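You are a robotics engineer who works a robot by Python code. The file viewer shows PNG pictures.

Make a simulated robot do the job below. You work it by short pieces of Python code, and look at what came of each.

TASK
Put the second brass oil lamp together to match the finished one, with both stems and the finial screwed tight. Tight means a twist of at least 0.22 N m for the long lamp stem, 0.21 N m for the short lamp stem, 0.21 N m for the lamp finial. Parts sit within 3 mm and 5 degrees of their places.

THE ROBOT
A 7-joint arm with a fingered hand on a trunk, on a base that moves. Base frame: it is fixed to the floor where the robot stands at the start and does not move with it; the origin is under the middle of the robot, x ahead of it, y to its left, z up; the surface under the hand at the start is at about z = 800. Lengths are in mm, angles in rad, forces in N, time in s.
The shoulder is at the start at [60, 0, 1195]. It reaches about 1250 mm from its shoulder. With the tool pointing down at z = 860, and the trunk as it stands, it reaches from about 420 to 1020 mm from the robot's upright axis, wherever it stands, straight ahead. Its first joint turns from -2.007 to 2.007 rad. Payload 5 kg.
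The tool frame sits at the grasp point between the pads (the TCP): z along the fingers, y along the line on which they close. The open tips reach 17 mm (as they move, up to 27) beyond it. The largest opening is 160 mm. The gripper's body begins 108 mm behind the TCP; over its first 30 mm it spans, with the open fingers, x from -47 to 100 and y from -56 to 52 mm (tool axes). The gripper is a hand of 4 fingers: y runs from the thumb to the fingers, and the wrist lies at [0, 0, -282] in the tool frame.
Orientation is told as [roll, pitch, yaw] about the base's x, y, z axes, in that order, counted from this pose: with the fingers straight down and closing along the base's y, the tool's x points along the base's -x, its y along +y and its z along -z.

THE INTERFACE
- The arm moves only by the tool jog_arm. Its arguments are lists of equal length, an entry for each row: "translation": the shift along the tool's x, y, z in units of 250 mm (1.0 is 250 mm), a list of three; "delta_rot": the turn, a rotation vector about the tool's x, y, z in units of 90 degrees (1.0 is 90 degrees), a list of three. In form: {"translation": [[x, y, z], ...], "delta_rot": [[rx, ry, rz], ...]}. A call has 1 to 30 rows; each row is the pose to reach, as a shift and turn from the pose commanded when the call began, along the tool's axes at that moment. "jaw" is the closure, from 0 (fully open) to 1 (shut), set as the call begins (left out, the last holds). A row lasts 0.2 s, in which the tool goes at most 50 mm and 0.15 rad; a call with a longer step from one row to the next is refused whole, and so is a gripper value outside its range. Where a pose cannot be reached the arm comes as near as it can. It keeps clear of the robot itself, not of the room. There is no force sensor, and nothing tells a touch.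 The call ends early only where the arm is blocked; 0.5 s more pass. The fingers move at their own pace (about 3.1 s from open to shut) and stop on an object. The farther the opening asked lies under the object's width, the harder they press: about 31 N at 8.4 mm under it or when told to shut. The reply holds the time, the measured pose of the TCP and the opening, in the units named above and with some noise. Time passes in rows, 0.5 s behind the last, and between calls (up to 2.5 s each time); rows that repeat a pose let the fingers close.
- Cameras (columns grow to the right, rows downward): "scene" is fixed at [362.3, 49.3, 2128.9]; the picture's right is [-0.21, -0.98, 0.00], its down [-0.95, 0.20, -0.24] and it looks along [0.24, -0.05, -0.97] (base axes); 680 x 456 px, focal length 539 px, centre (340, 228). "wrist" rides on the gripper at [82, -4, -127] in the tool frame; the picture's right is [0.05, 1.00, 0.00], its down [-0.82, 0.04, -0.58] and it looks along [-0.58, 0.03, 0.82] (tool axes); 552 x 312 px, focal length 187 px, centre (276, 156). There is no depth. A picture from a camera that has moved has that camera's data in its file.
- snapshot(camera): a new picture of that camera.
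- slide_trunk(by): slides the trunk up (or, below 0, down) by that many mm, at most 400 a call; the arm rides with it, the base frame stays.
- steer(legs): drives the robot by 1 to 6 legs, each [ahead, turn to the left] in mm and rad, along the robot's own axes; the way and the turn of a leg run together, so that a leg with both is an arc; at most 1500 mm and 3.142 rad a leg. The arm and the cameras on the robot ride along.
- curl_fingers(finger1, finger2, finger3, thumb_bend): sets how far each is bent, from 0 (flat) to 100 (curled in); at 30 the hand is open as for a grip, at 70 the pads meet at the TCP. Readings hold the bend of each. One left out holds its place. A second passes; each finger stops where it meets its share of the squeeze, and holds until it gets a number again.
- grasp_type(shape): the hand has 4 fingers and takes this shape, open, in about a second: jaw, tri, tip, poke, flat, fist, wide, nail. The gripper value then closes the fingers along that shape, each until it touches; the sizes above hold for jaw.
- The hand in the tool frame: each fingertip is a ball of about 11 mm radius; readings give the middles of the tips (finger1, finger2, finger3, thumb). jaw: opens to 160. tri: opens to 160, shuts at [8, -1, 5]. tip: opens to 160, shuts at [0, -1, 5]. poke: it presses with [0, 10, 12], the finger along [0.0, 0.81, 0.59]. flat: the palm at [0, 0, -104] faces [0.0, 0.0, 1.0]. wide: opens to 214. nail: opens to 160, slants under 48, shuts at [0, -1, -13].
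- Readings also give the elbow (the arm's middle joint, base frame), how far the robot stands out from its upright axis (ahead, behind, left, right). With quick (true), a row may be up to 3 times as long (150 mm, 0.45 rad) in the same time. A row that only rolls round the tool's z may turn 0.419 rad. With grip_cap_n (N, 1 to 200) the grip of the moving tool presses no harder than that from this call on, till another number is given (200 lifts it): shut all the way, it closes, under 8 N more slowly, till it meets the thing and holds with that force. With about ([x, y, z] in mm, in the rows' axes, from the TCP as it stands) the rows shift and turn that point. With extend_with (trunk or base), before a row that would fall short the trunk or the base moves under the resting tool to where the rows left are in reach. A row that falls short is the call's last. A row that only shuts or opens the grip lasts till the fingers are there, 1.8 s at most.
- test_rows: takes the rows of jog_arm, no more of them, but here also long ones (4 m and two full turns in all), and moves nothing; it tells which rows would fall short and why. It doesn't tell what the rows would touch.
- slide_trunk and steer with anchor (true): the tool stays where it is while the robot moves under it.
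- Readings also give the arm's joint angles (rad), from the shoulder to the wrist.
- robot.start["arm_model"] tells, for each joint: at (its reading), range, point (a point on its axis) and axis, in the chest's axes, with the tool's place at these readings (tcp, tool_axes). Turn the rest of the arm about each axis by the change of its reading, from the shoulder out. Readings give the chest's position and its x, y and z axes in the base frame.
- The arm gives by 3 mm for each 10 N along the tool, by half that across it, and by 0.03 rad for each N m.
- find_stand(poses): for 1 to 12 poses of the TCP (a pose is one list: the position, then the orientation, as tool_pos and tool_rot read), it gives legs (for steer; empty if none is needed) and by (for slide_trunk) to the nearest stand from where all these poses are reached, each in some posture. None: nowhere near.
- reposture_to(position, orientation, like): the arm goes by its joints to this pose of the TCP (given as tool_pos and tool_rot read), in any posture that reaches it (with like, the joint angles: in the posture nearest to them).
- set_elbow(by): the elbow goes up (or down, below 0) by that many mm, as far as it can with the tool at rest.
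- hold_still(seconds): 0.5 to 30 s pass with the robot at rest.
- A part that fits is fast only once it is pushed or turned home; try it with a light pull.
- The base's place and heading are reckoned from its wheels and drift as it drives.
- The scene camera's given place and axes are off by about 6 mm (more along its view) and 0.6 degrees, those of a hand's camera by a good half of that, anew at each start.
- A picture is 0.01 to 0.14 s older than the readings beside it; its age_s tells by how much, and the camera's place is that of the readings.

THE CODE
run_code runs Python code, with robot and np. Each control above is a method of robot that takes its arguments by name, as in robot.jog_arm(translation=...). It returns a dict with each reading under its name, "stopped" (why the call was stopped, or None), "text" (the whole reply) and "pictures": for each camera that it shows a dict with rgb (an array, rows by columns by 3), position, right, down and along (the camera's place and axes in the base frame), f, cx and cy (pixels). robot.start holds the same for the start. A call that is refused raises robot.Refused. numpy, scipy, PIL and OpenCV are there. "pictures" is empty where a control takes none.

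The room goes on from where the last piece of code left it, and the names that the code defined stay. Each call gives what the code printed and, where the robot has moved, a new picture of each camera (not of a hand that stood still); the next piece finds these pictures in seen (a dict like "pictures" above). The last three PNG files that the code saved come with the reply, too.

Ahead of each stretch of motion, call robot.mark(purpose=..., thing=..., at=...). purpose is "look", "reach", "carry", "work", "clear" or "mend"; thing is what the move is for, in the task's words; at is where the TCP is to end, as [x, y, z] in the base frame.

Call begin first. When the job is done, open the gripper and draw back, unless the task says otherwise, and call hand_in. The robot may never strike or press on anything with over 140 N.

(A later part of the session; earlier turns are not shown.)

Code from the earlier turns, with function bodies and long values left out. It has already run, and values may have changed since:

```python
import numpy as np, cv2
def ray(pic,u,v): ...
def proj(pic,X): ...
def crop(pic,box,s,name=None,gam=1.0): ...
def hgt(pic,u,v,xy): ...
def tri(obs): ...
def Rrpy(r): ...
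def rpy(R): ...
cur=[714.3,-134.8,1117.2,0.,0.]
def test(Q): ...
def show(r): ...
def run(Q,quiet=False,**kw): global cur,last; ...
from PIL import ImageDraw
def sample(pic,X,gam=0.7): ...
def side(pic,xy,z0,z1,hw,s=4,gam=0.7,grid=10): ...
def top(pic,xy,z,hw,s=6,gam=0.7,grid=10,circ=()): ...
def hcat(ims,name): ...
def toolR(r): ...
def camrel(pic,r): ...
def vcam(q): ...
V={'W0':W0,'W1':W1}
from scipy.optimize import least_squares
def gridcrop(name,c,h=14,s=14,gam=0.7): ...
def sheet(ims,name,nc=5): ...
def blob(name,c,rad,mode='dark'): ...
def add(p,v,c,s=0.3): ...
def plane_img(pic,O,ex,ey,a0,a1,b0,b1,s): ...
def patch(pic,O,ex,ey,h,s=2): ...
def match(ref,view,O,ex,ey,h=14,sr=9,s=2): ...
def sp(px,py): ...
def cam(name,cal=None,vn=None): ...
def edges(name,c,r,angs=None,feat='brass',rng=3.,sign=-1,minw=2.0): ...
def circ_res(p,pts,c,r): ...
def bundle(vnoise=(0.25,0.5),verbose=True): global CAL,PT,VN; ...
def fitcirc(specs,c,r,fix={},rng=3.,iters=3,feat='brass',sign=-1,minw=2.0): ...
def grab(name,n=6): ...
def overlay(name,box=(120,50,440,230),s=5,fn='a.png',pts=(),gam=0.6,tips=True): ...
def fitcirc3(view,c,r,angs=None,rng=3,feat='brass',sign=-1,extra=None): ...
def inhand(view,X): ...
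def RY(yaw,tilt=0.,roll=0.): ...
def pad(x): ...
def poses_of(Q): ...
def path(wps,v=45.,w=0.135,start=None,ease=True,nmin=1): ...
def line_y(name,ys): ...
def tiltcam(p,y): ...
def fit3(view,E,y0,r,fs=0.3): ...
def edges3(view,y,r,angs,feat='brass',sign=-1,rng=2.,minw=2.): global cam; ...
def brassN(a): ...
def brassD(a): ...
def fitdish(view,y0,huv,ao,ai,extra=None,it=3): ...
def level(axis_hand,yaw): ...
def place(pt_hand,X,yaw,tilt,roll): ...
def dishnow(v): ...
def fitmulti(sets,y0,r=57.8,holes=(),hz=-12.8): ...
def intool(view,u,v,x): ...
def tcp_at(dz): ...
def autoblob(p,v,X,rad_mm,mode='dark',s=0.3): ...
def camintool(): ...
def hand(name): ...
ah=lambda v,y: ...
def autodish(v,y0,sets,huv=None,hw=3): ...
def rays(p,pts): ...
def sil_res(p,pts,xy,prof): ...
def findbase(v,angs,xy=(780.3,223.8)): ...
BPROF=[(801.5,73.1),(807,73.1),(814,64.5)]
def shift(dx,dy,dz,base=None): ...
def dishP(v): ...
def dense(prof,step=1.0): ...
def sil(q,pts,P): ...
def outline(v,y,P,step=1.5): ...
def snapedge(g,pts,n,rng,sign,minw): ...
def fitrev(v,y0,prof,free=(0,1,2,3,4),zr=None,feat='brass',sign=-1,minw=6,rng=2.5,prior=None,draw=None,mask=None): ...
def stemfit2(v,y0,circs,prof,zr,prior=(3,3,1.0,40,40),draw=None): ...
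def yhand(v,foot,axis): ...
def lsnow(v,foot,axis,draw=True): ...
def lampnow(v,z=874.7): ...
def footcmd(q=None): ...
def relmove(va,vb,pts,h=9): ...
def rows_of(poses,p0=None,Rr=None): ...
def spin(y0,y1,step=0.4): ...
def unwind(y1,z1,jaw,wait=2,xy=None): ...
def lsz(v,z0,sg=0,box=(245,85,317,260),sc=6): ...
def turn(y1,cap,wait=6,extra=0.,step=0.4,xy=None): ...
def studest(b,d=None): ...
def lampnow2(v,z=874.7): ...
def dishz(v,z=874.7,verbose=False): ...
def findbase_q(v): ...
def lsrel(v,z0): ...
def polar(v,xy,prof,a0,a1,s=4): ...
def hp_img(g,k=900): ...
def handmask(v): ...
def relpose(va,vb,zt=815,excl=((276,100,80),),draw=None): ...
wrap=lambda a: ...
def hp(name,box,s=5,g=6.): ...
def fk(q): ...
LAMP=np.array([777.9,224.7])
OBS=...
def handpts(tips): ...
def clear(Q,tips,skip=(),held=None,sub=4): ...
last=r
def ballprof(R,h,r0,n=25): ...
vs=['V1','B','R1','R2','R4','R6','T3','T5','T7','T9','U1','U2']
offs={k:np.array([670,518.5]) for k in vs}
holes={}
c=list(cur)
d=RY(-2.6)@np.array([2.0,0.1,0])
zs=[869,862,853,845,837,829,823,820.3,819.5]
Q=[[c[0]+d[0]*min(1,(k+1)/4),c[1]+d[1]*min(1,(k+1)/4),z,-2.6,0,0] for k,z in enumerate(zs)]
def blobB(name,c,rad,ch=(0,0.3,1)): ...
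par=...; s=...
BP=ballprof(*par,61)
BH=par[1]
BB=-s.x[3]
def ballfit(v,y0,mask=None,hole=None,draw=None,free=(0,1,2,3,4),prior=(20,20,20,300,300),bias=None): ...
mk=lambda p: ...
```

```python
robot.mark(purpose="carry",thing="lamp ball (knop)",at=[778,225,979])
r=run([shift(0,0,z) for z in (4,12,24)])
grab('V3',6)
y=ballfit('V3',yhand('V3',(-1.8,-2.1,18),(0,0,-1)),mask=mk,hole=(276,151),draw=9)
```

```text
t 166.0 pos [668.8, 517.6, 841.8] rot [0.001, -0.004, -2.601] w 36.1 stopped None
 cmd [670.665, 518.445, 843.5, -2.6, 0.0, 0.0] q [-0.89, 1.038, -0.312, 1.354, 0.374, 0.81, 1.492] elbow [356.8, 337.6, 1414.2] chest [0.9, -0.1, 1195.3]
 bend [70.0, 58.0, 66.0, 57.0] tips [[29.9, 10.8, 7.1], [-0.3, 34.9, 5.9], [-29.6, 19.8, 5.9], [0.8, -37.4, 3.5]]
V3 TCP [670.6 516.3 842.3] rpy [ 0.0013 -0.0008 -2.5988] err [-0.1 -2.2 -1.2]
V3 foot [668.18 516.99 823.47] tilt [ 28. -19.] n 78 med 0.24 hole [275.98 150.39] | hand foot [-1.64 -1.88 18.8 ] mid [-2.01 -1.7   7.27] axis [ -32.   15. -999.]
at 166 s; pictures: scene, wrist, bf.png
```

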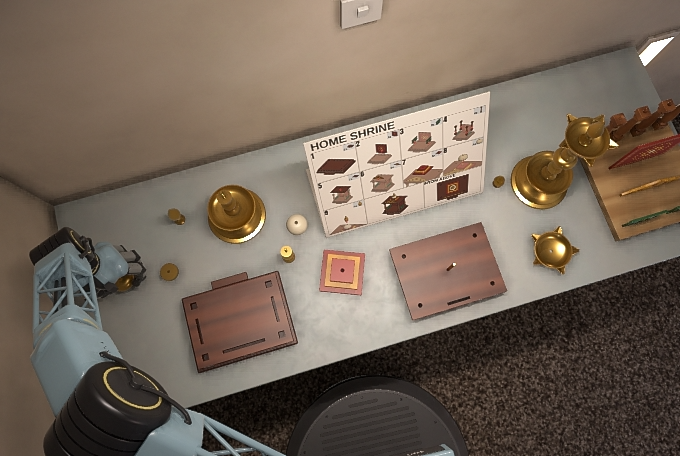

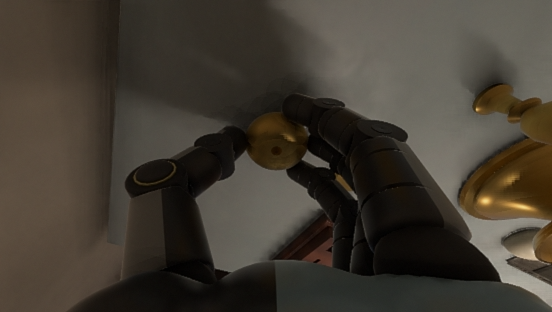

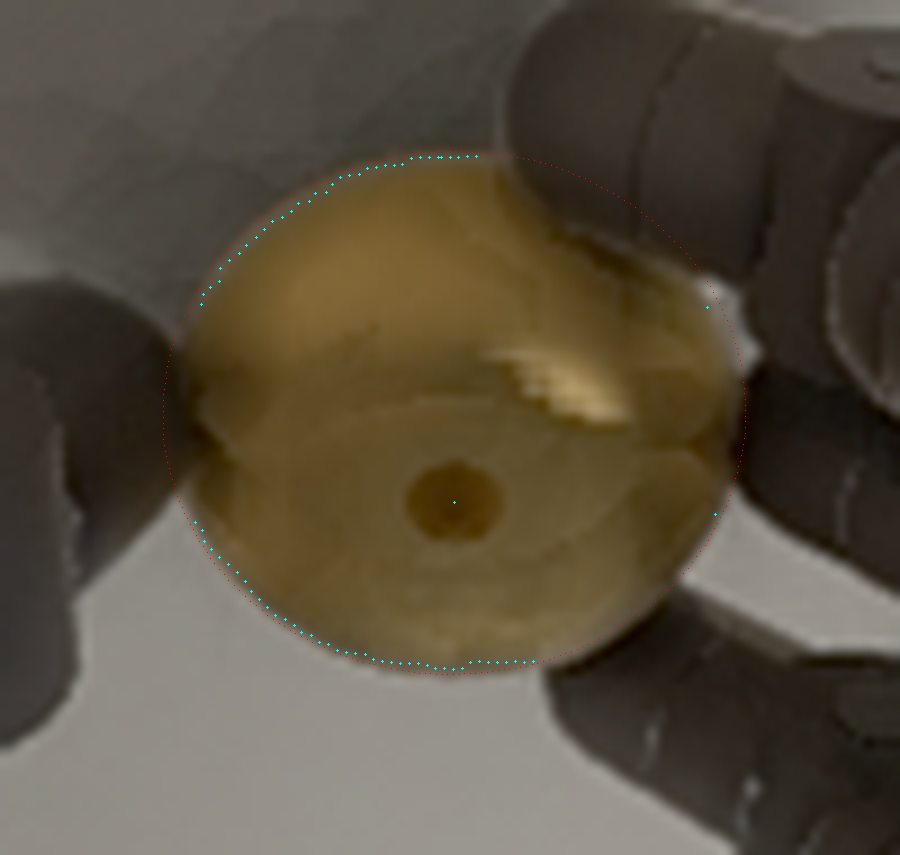

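```python
del OBS['ball']
tgt=place(np.array([-1.8,-1.9,18.5]),[*LAMP,1062],-1.0,0,0);tgt[1]+=0.8
Q=path([[680,490,935,-2.3],[735,340,1070,-1.55],tgt],v=42)
print(len(Q),test(Q));clear(Q,last['fingertips'],held=[[-2,-2,6,28]])
r=run(Q)
grab('V4',8)
crop(V['V4'],(196,10,356,200),6,'v4.png',.6)
```

```text
14 every row is in reach
fingertips at the last pose, as now bent (base frame): [[771.0, 259.0, 1073.0], [807.0, 246.0, 1074.0], [810.0, 213.0, 1074.0], [746.0, 207.0, 1076.0]]
  table 13 at [671.0, 517.4, 848.8, -2.6]
  leftwall 43 at [671.0, 517.4, 848.8, -2.6]
  collar 47 at [671.0, 517.4, 848.8, -2.6]
  lampstud 50 at [777.5, 230.6, 1080.5, -1.0]
  backwall 80 at [778.5, 228.0, 1080.5, -1.0]
  lampstem 85 at [770.3, 248.8, 1080.0, -1.1]
t 169.2 pos [776.8, 226.4, 1079.0] rot [-0.006, -0.003, -1.004] w 36.1 stopped None
 cmd [778.526, 228.041, 1080.5, -1.0, 0.0, 0.0] q [-0.319, 0.654, -0.016, 1.47, 0.009, 1.023, -0.267] elbow [380.5, 102.4, 1563.8] chest [0.5, 0.2, 1195.0]
 bend [70.0, 58.0, 66.0, 57.0] tips [[29.9, 10.8, 7.1], [-0.3, 34.9, 5.9], [-29.6, 19.8, 5.9], [0.8, -37.4, 3.5]]
V4 TCP [ 777.1  225.9 1077.1] rpy [-0.0081 -0.0022 -1.0019] err [-1.4 -2.2 -3.4]
at 169 s; pictures: scene, wrist, v4.png
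```

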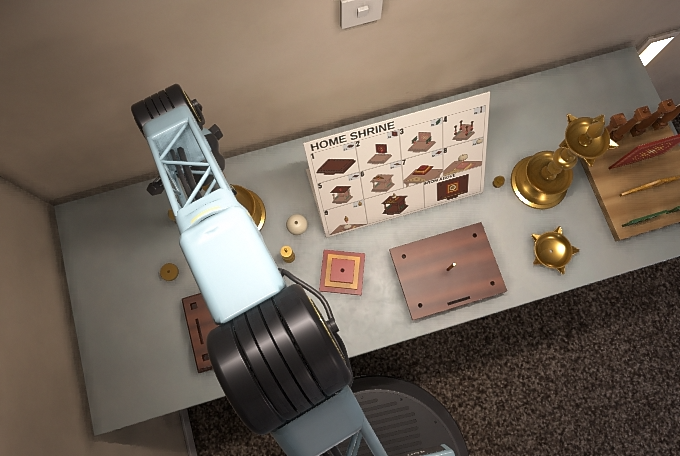

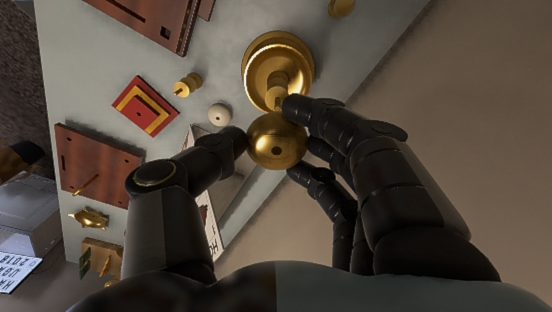

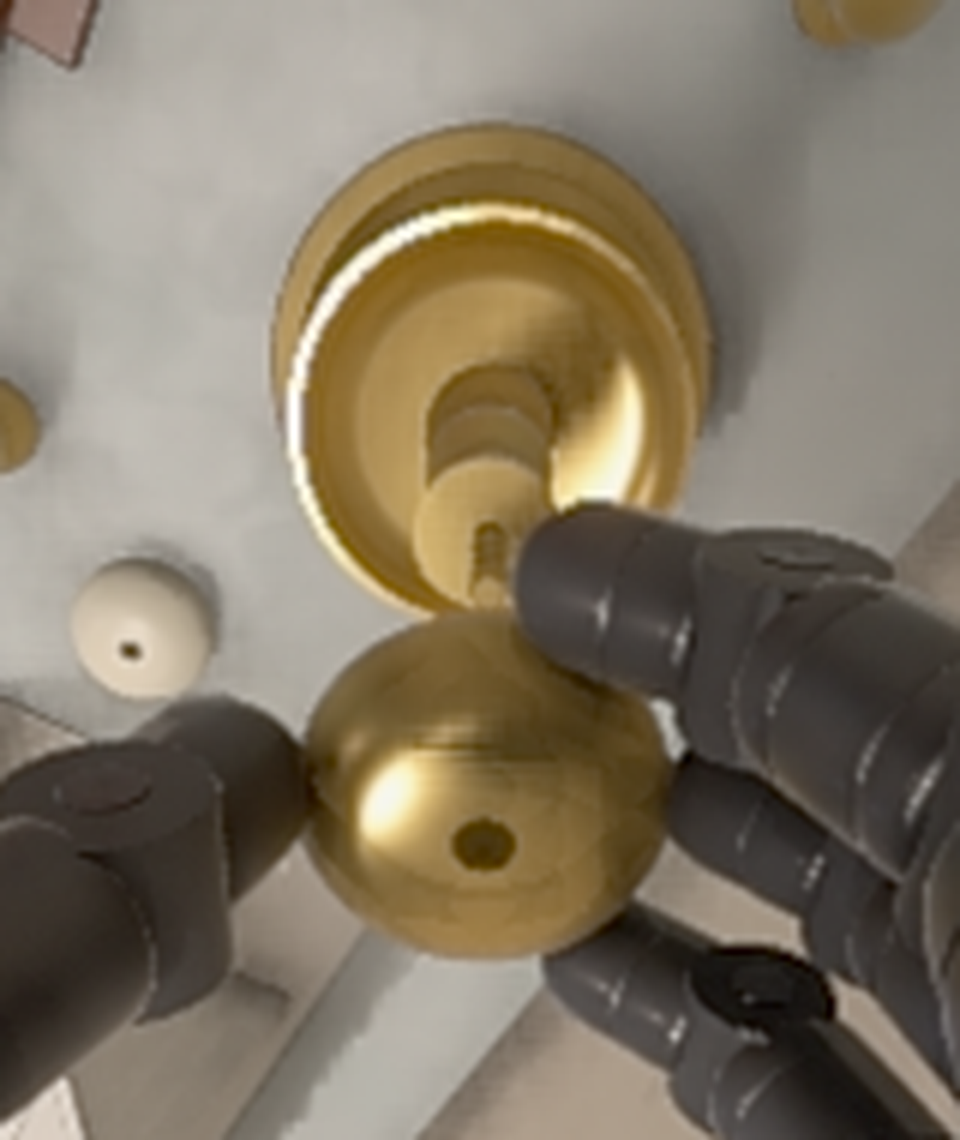

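```python
def findbase2(v,xy=None,angs=np.arange(85,276,3)):
    xy=LAMP if xy is None else xy;az=np.degrees(V[v]['cmd'][3]);x=np.array(xy,float)
    for rng in(3.,1.5):
        E=edges(v,(*x,806),72.8,angs+az,'brass',rng,-1,3.0);s=least_squares(lambda x:sil_res(cam(v),E,x,BPROF),x,loss='cauchy',f_scale=0.3);x=s.x
    s3=least_squares(lambda y:sil_res(cam(v),E,y[:2],[(z_+y[2],r_) for z_,r_ in BPROF]),np.r_[x,0],loss='cauchy',f_scale=0.3)
    print('base in',v,np.round(x,2).tolist(),len(E),'med %.2f'%np.median(np.abs(s.fun)),'free z',np.round(s3.x,2).tolist());return x
b=findbase2('V4')
c=cam('V4')
def marks(v,xy,box,s,circs,name,extra=(),gam=.6):
    c=cam(v);im=crop(V[v],box,s,None,gam);dr=ImageDraw.Draw(im);o=np.array(box[:2]);t=np.radians(np.arange(0,360,6))
    for z,r_ in circs:
        for p_ in proj(c,np.c_[xy[0]+r_*np.cos(t),xy[1]+r_*np.sin(t),np.full_like(t,z)]):
            x_,y_=(p_+.5-o)*s;dr.ellipse([x_-1,y_-1,x_+1,y_+1],fill=(255,0,0))
    for X in extra:
        x_,y_=(proj(c,X)+.5-o)*s;dr.line([x_-6,y_,x_+6,y_],fill=(0,255,255));dr.line([x_,y_-6,x_,y_+6],fill=(0,255,255))
    if name:im.save(name)
    return im
marks('V4',b,(236,24,320,120),11,[(874.7,57.8),(960.5,16.6),(960.5,3.3),(995,2.6),(912,16.6),(870,18.6)],'v4m.png')
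y=ballfit('V4',yhand('V4',(-1.8,-2.1,18),(0,0,-1)),mask=lambda p:mk(p)&(p[:,1]>116),hole=(276,151),draw=9)
print(inhand('V4',np.r_[b,995]))
```

```text
base in V4 [777.1, 223.43] 64 med 0.18 free z [777.07, 223.45, -1.7]
V4 foot [ 777.34  222.3  1057.26] tilt [-5.  5.] n 52 med 0.18 hole [276.06 150.32] | hand foot [-3.11 -1.56 19.9 ] mid [-3.12 -1.58  8.36] axis [   -1.    -2. -1000.]
[-1.9 -0.7 82.2]
at 169 s; pictures: v4m.png, bf.png
```

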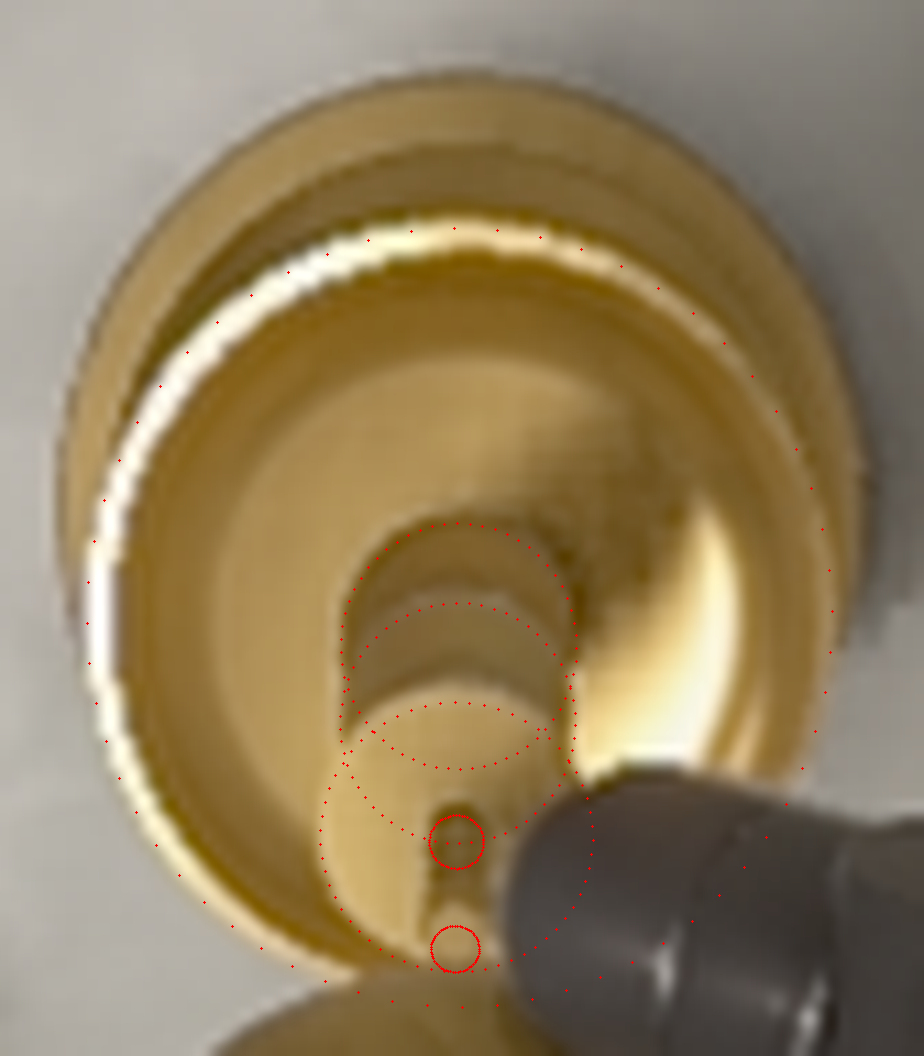

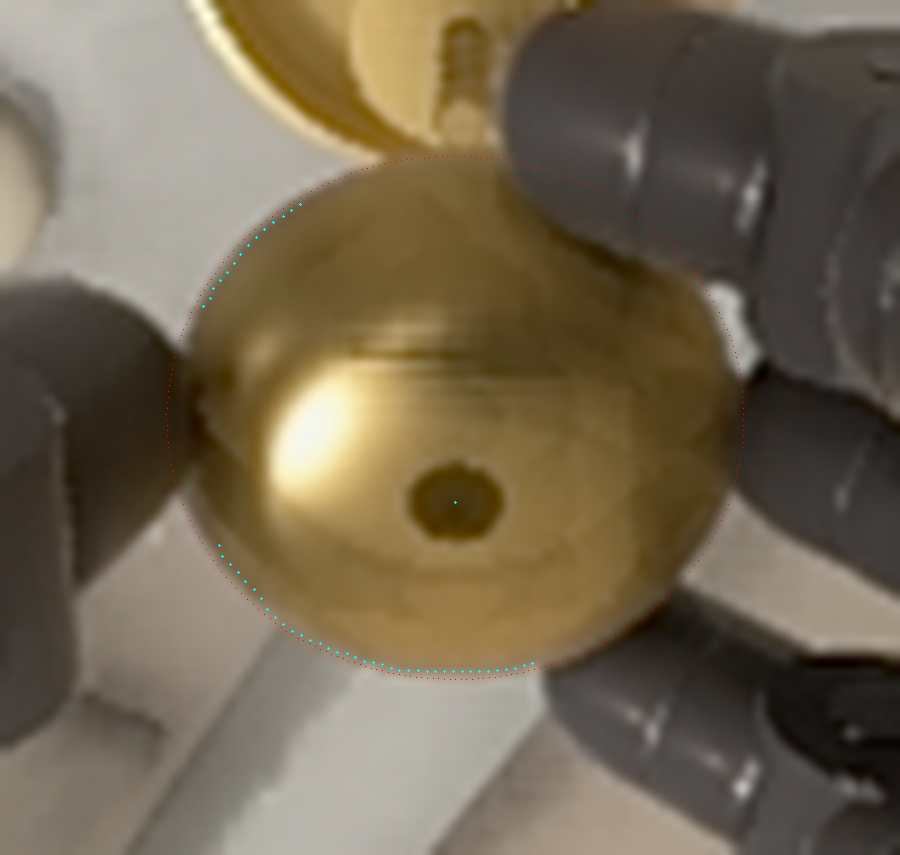

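```python
def intoolz(view,u,v,z):
    tp,R=hand(view);c=cam(view);o=R.T@(c['position']-tp);d=R.T@ray(c,u,v);return o+d*(z-o[2])/d[2]
for z in(82.1,84.3,86):print(intoolz('V4',277.1,108.0,z),intoolz('V4',277.05,100.2,z+34.5))
tp,R=hand('V4');tip=tp+R@intoolz('V4',277.1,108.0,84.3);print('tip in this view',tip)
hole=np.array([-2.3,-1.7,19.0])
# vertical descent: where the hole would arrive, in this view's frame
arr=(tp+R@hole)[:2];print('hole xy',arr,'needed',tip[:2]-arr)
```

```text
[ 0.4 -0.5 82.1] [ -2.   -0.3 116.6]
[-0.5 -0.5 84.3] [ -2.7  -0.3 118.8]
[-1.1 -0.4 86. ] [ -3.3  -0.3 120.5]
tip in this view [776.5 224.7 992.9]
hole xy [776.8 222.9] needed [-0.3  1.8]
at 169 s; pictures: none, as the robot has not moved
```

```python
Q=path([shift(0,0.6,1018-cur[2])],v=25)
r=run(Q)
grab('V5',8)
b5=findbase2('V5')
marks('V5',b5,(226,24,330,130),10,[(874.7,57.8),(960.5,16.6),(912,16.6),(870,18.6)],'v5m.png')
y=ballfit('V5',yhand('V5',(-1.8,-2.1,18),(0,0,-1)),mask=lambda p:mk(p)&(p[:,1]>128),hole=(276,151))
print(inhand('V5',np.r_[b5,995]))
```

```text
t 170.8 pos [776.2, 229.5, 1015.6] rot [-0.002, -0.003, -0.999] w 36.1 stopped None
 cmd [778.526, 228.641, 1018.0, -1.0, 0.0, 0.0] q [-0.33, 0.716, -0.03, 1.51, 0.023, 0.918, -0.276] elbow [399.8, 115.5, 1545.1] chest [-0.0, 0.5, 1195.1]
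 bend [70.0, 58.0, 66.0, 57.0] tips [[29.9, 10.8, 7.1], [-0.3, 34.9, 5.9], [-29.6, 19.8, 5.9], [0.8, -37.4, 3.5]]
V5 TCP [ 777.4  228.5 1015.8] rpy [-0.0013  0.0001 -0.9997] err [-1.1 -0.1 -2.2]
base in V5 [776.1, 224.55] 64 med 0.17 free z [776.06, 224.56, -1.24]
V5 foot [778.59 223.34 993.48] tilt [-18.   6.] n 41 med 0.13 hole [276.15 150.26] | hand foot [-4.99 -1.78 22.31] mid [-4.85 -1.62 10.77] axis [   12.    14. -1000.]
[-2.6 -3.2 20.8]
at 171 s; pictures: scene, wrist, v5m.png
```

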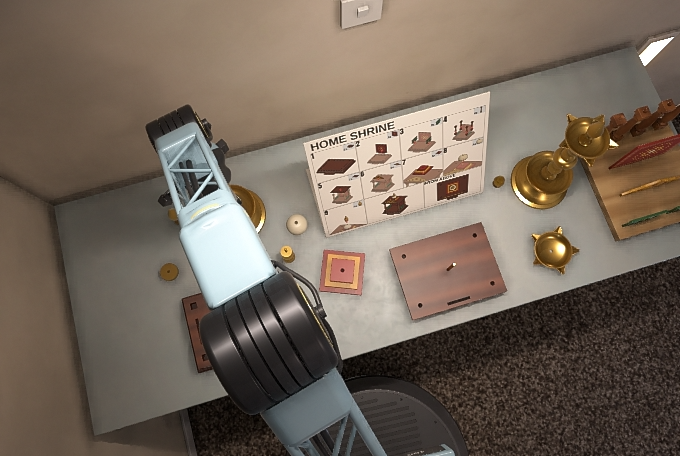

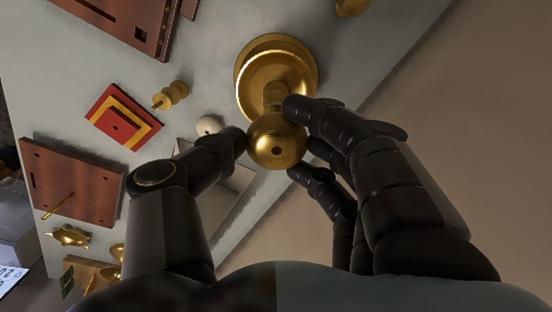

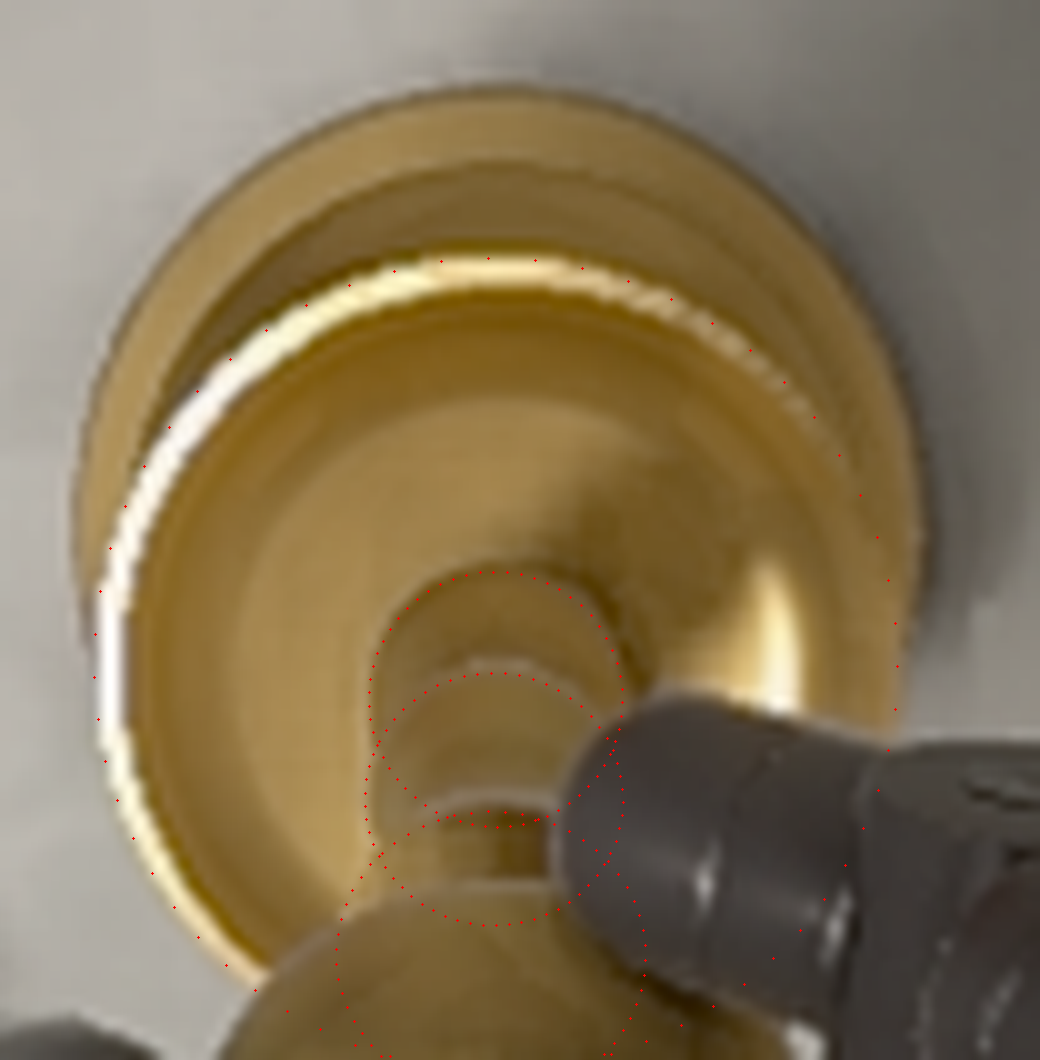

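```python
b_=shift(-1.2,-0.3,0)
r=run([shift(0,0,z,b_) for z in(-0.5,-3.5,-7.5)])
grab('V6',8)
b6=findbase2('V6');print(inhand('V6',np.r_[b6,995]),blobB('V6',(276,150.3),7))
hcat([crop(V[v],(226,60,330,185),7,None,.6) for v in('V5','V6')],'v6.png')
```

```text
t 171.7 pos [776.3, 228.5, 1007.9] rot [-0.002, -0.003, -0.999] w 36.1 stopped None
 cmd [777.326, 228.341, 1010.5, -1.0, 0.0, 0.0] q [-0.33, 0.723, -0.03, 1.513, 0.021, 0.906, -0.276] elbow [403.8, 116.9, 1540.6] chest [0.2, 0.6, 1195.1]
 bend [70.0, 58.0, 66.0, 57.0] tips [[29.9, 10.8, 7.1], [-0.3, 34.9, 5.9], [-29.6, 19.8, 5.9], [0.8, -37.4, 3.5]]
V6 TCP [ 777.3  227.  1007.4] rpy [-0.0017 -0.0034 -0.9993] err [ 0.  -1.3 -3.1]
base in V6 [777.78, 224.12] 64 med 0.21 free z [777.76, 224.14, -2.23]
[-2.6 -1.2 12.4] [276.2 150.2]
at 172 s; pictures: scene, wrist, v6.png
```

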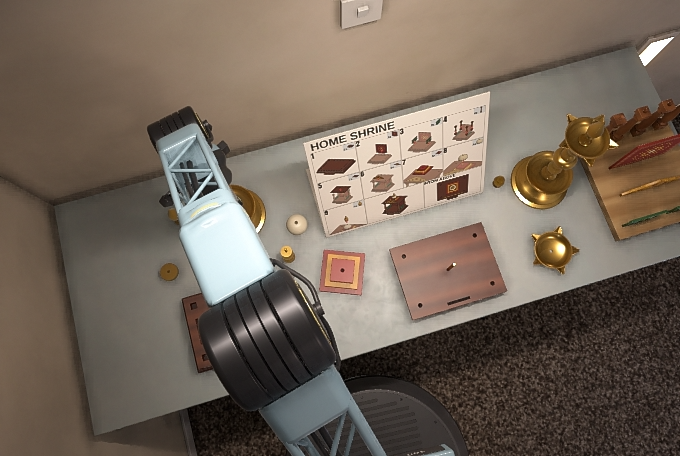

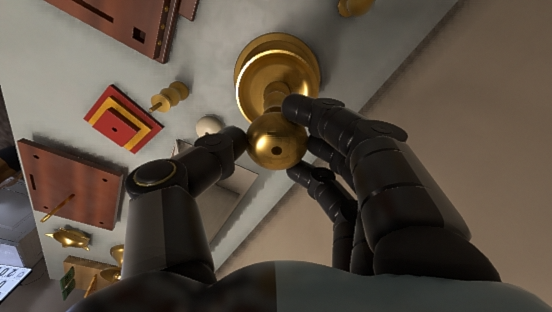

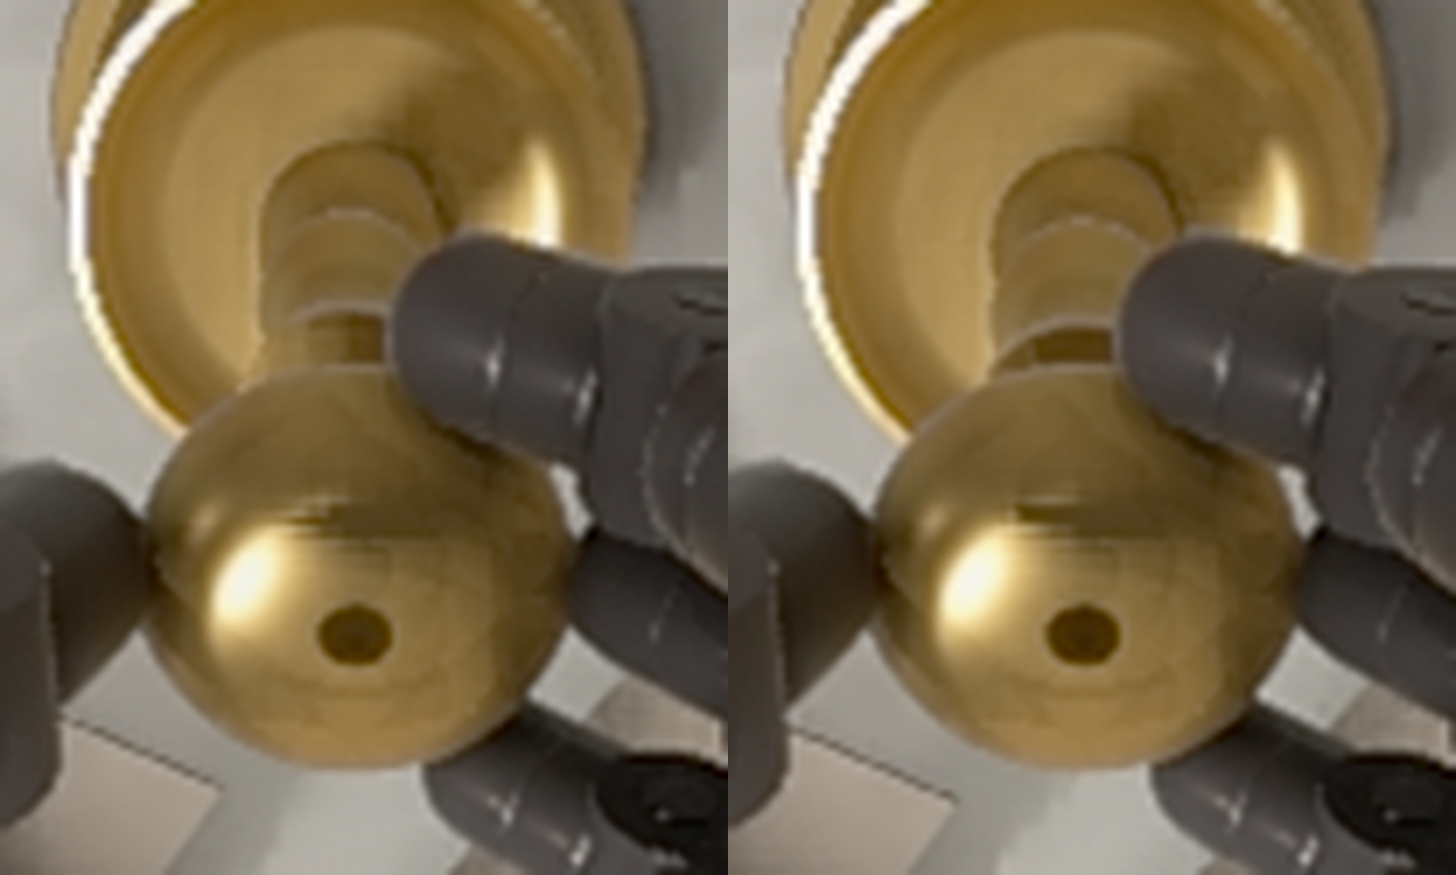

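```python
r=run([shift(0,0,z-cur[2]) for z in(1005,997,989,983,980,979)])
grab('V7',8)
b7=findbase2('V7');print(inhand('V7',np.r_[b7,960.5]),blobB('V7',(276,150.3),7))
crop(V['V7'],(206,20,350,200),6,'v7.png',.6)
```

```text
t 173.2 pos [776.8, 229.0, 977.2] rot [-0.002, -0.003, -0.999] w 35.4 stopped None
 cmd [777.326, 228.341, 979.0, -1.0, 0.0, 0.0] q [-0.326, 0.759, -0.028, 1.522, 0.021, 0.862, -0.278] elbow [414.5, 118.2, 1529.5] chest [0.1, 0.6, 1195.1]
 bend [69.0, 58.0, 66.0, 57.0] tips [[29.9, 10.8, 7.1], [-0.3, 34.9, 5.9], [-29.6, 19.8, 5.9], [0.8, -37.4, 3.5]]
V7 TCP [778.5 226.3 977.3] rpy [-0.0023 -0.0039 -0.9996] err [ 1.2 -2.  -1.7]
base in V7 [778.62, 223.22] 64 med 0.19 free z [778.65, 223.28, -1.39]
[-2.6 -1.5 16.8] [276.2 150.6]
at 173 s; pictures: scene, wrist, v7.png
```

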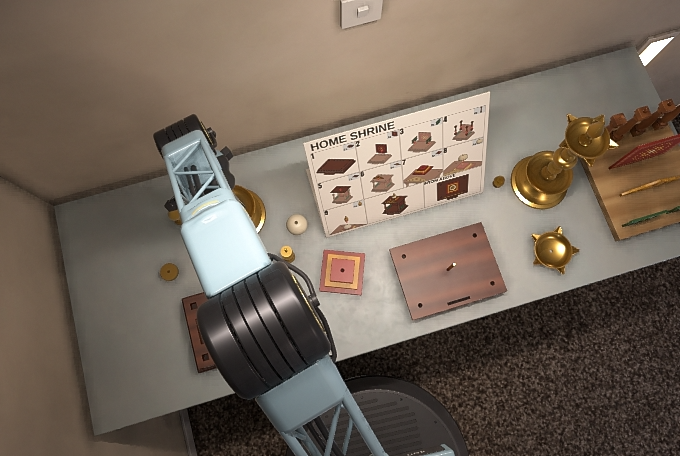

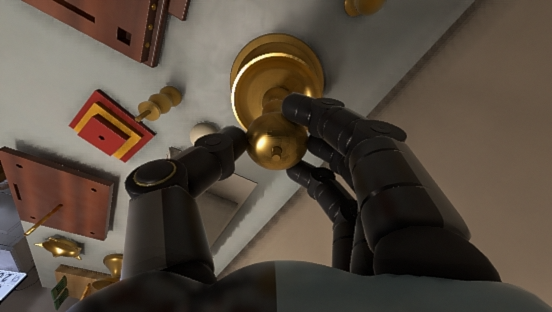

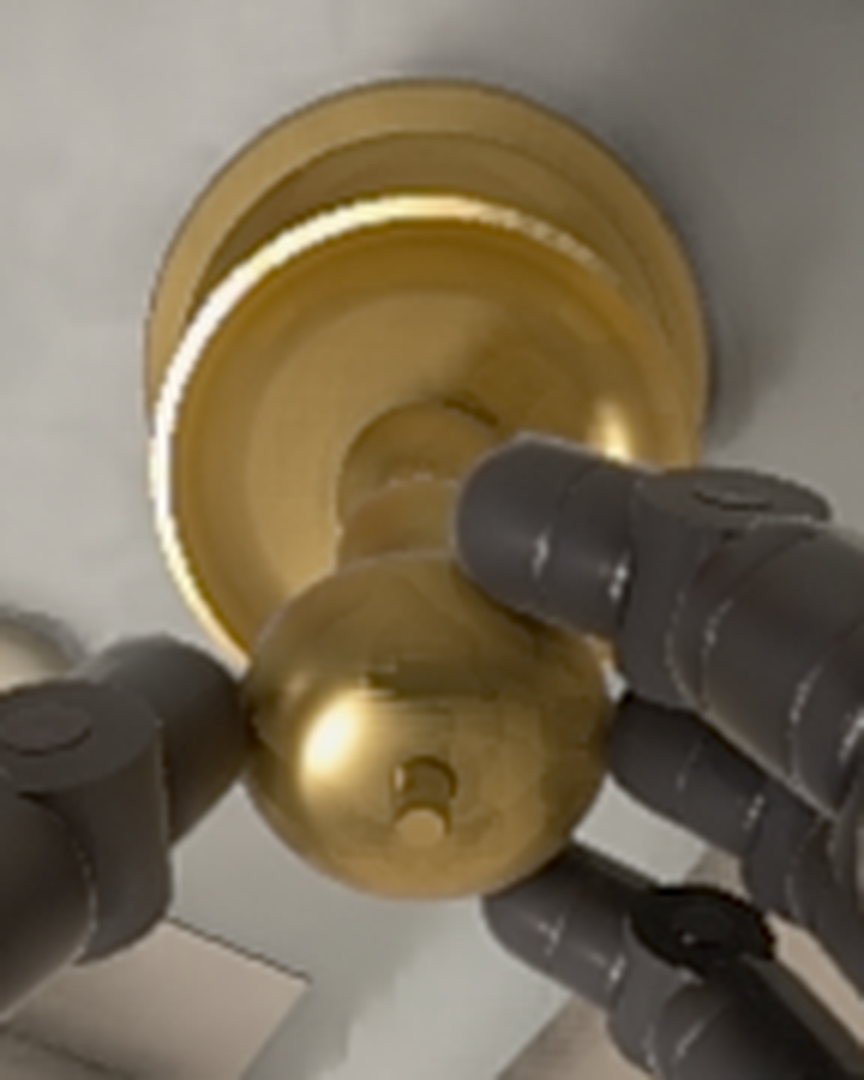

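```python
SSP=np.array([643,116.])
ims=[]
for k in ['U0','U2','T4','V7','V5']:
    c=cam(k);print(k,proj(c,[*SSP,840]).round(),np.round(c['position']))
    im=side(c,SSP,795,905,24,8,.6);ImageDraw.Draw(im).text((5,25),k,fill=(255,0,0));ims.append(im)
hcat(ims,'ss.png')
c=cam('W1')
hcat([side(c,(701,-551),940,1170,70,4,.6)],'w1.png')
```

```text
U0 [446.  58.] [ 810.  149. 1046.]
U2 [439.  94.] [ 826.  156. 1046.]
T4 [446.  57.] [ 810.  148. 1048.]
V7 [159. 102.] [ 730.  293. 1108.]
V5 [171.  96.] [ 729.  294. 1147.]
at 173 s; pictures: ss.png, w1.png
```

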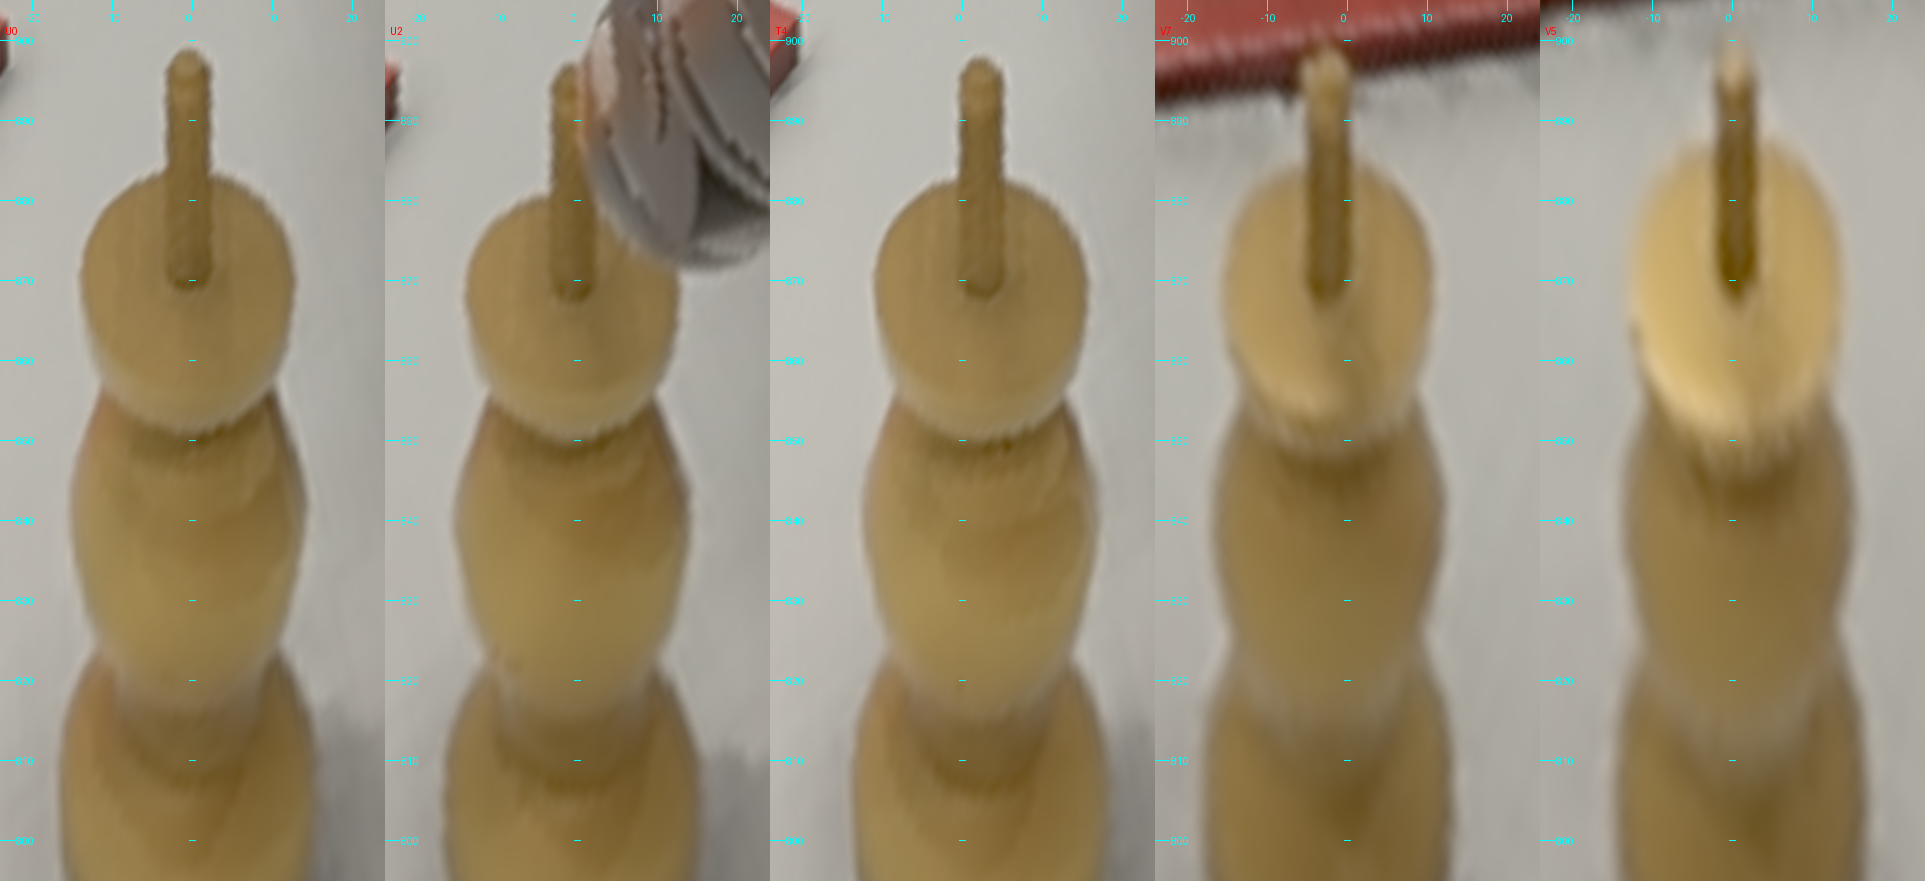

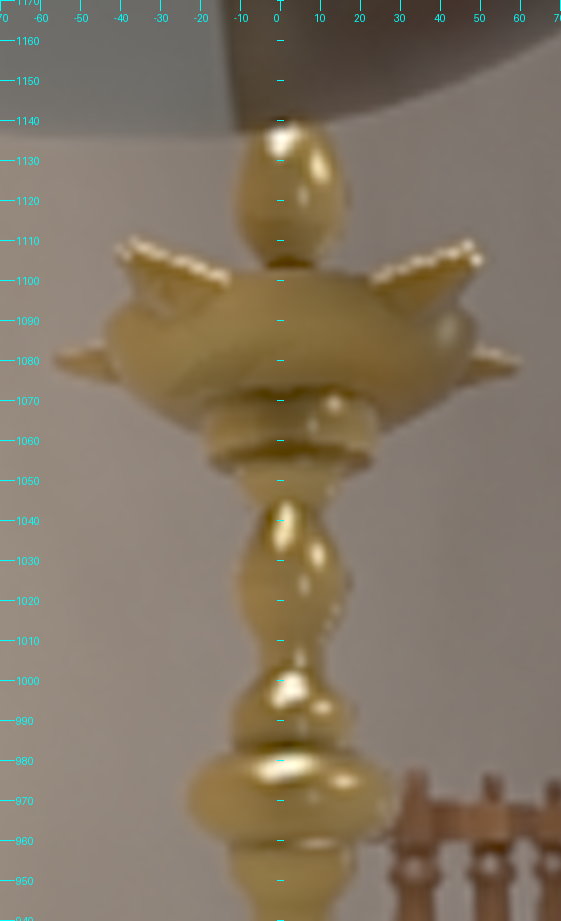

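View /workdir/runs/start0/ss.png

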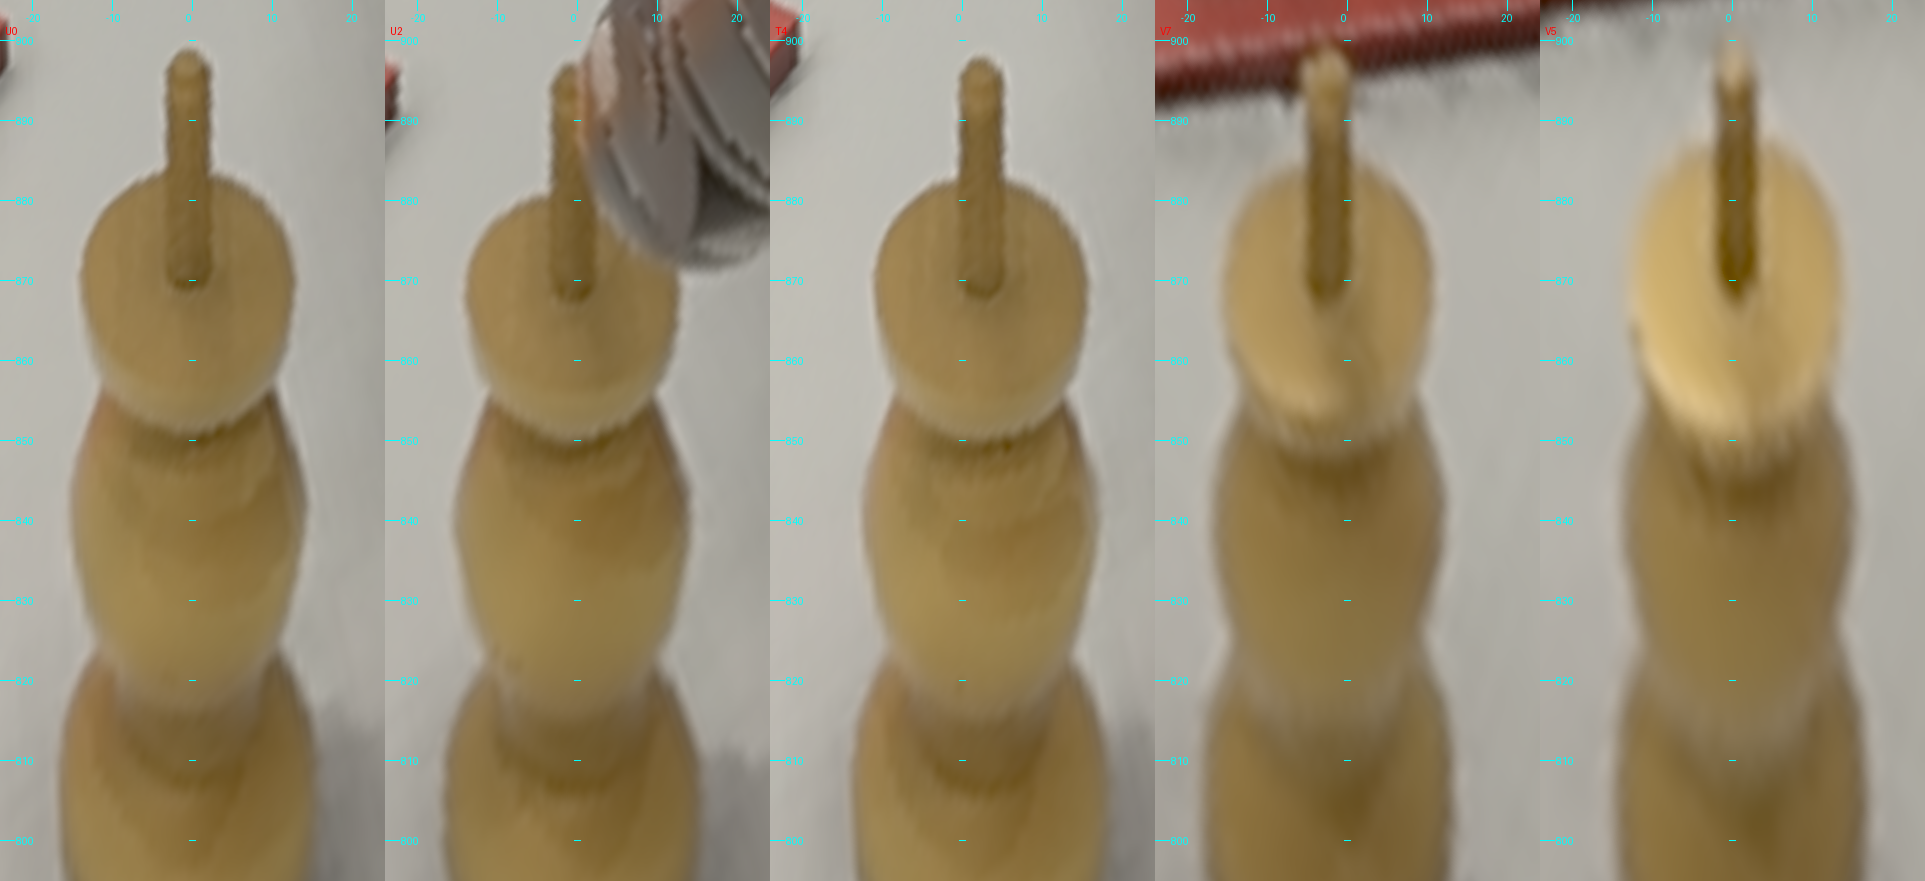

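View /workdir/runs/start0/w1.png

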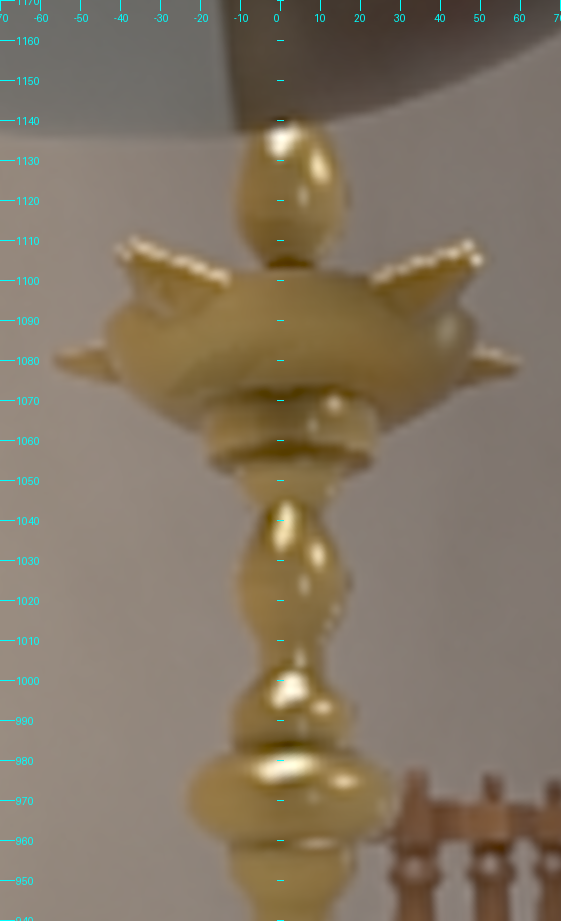

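```python
r=run([shift(0,0,-2)])
robot.mark(purpose="clear",thing="lamp ball (knop)",at=[777,228,977])
r=robot.grasp_type(shape='tip');last=r;show(r)
grab('V8',8)
b8=findbase2('V8')
SS=[(0,14),(3,15.5),(6,15.8),(10,14),(15,10),(19,8.6),(24,8.8),(30,12),(35,14),(39.5,14.5),(44,13.8),(50,10.5),(55,8.5),(59,9),(63,12),(66,13.3),(68.5,13.4),(68.6,2.9),(93.5,2.9),(94.5,2.2)]
OBS['lampball']=[LAMP,28,958,985]
hcat([crop(V[v],(226,90,330,185),7,None,.6) for v in('V7','V8')],'v8.png')
Q=path([[775,226,1022,-0.95],[705,168,1025,-0.3],[648,120,935,0.33],[643,116.8,846,0.5]],v=42)
print(len(Q),test(Q));clear(Q,last['fingertips']);print();clear(Q[4:],[[30.2, 124.7, -15.2], [0.2, 41.1, 5.7], [-30.3, 124.8, -15.5], [0.3, -43.8, 3.8]])
```

```text
t 173.6 pos [777.3, 229.0, 976.8] rot [-0.002, -0.003, -0.999] w 35.4 stopped None
 cmd [777.326, 228.341, 977.0, -1.0, 0.0, 0.0] q [-0.326, 0.761, -0.026, 1.52, 0.021, 0.86, -0.278] elbow [415.7, 119.7, 1526.5] chest [-0.4, 0.4, 1195.2]
 bend [70.0, 59.0, 66.0, 57.0] tips [[29.9, 10.8, 7.1], [-0.3, 34.9, 5.9], [-29.6, 19.8, 5.9], [0.8, -37.4, 3.5]]
t 174.5 pos [777.5, 227.1, 975.8] rot [0.0, -0.003, -0.999] w 159.1 stopped None
 cmd [777.326, 228.341, 977.0, -1.0, 0.0, 0.0] q [-0.326, 0.763, -0.026, 1.52, 0.021, 0.859, -0.278] elbow [417.9, 120.9, 1525.2] chest [-0.2, 0.5, 1195.1]
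 bend [10.0, 32.0, 3.0, 31.0] tips [[30.0, 115.6, -6.8], [0.1, 85.9, 8.0], [-29.5, 122.5, -13.1], [-0.1, -89.3, 6.9]]
V8 TCP [778.6 227.6 976.4] rpy [-0.0002 -0.0012 -1.0004] err [ 1.3 -0.7 -0.6]
base in V8 [777.17, 225.86] 64 med 0.18 free z [777.16, 225.88, -0.73]
15 every row is in reach
fingertips at the last pose, as now bent (base frame): [[561.0, 203.0, 853.0], [601.0, 193.0, 837.0], [610.0, 239.0, 858.0], [685.0, 38.0, 839.0]]
  sheet -10 at [643.1, 116.8, 853.8, 0.5]
  dome 14 at [643.0, 116.8, 846.0, 0.5]
  lampball 22 at [726.6, 185.8, 1024.8, -0.5]
  table 25 at [643.0, 116.8, 846.0, 0.5]
  backwall 26 at [777.2, 228.2, 982.3, -1.0]
  lampstud 29 at [726.6, 185.8, 1024.8, -0.5]

  lampball -11 at [765.5, 218.4, 988.9, -0.9]
  lampstud -1 at [753.7, 208.5, 1000.9, -0.8]
  lampstem 13 at [765.5, 218.4, 988.9, -0.9]
  short 15 at [645.1, 118.1, 902.2, 0.4]
  dome 17 at [643.0, 116.8, 846.0, 0.5]
  sheet 26 at [643.0, 116.8, 846.0, 0.5]
at 175 s; pictures: scene, wrist, v8.png
```

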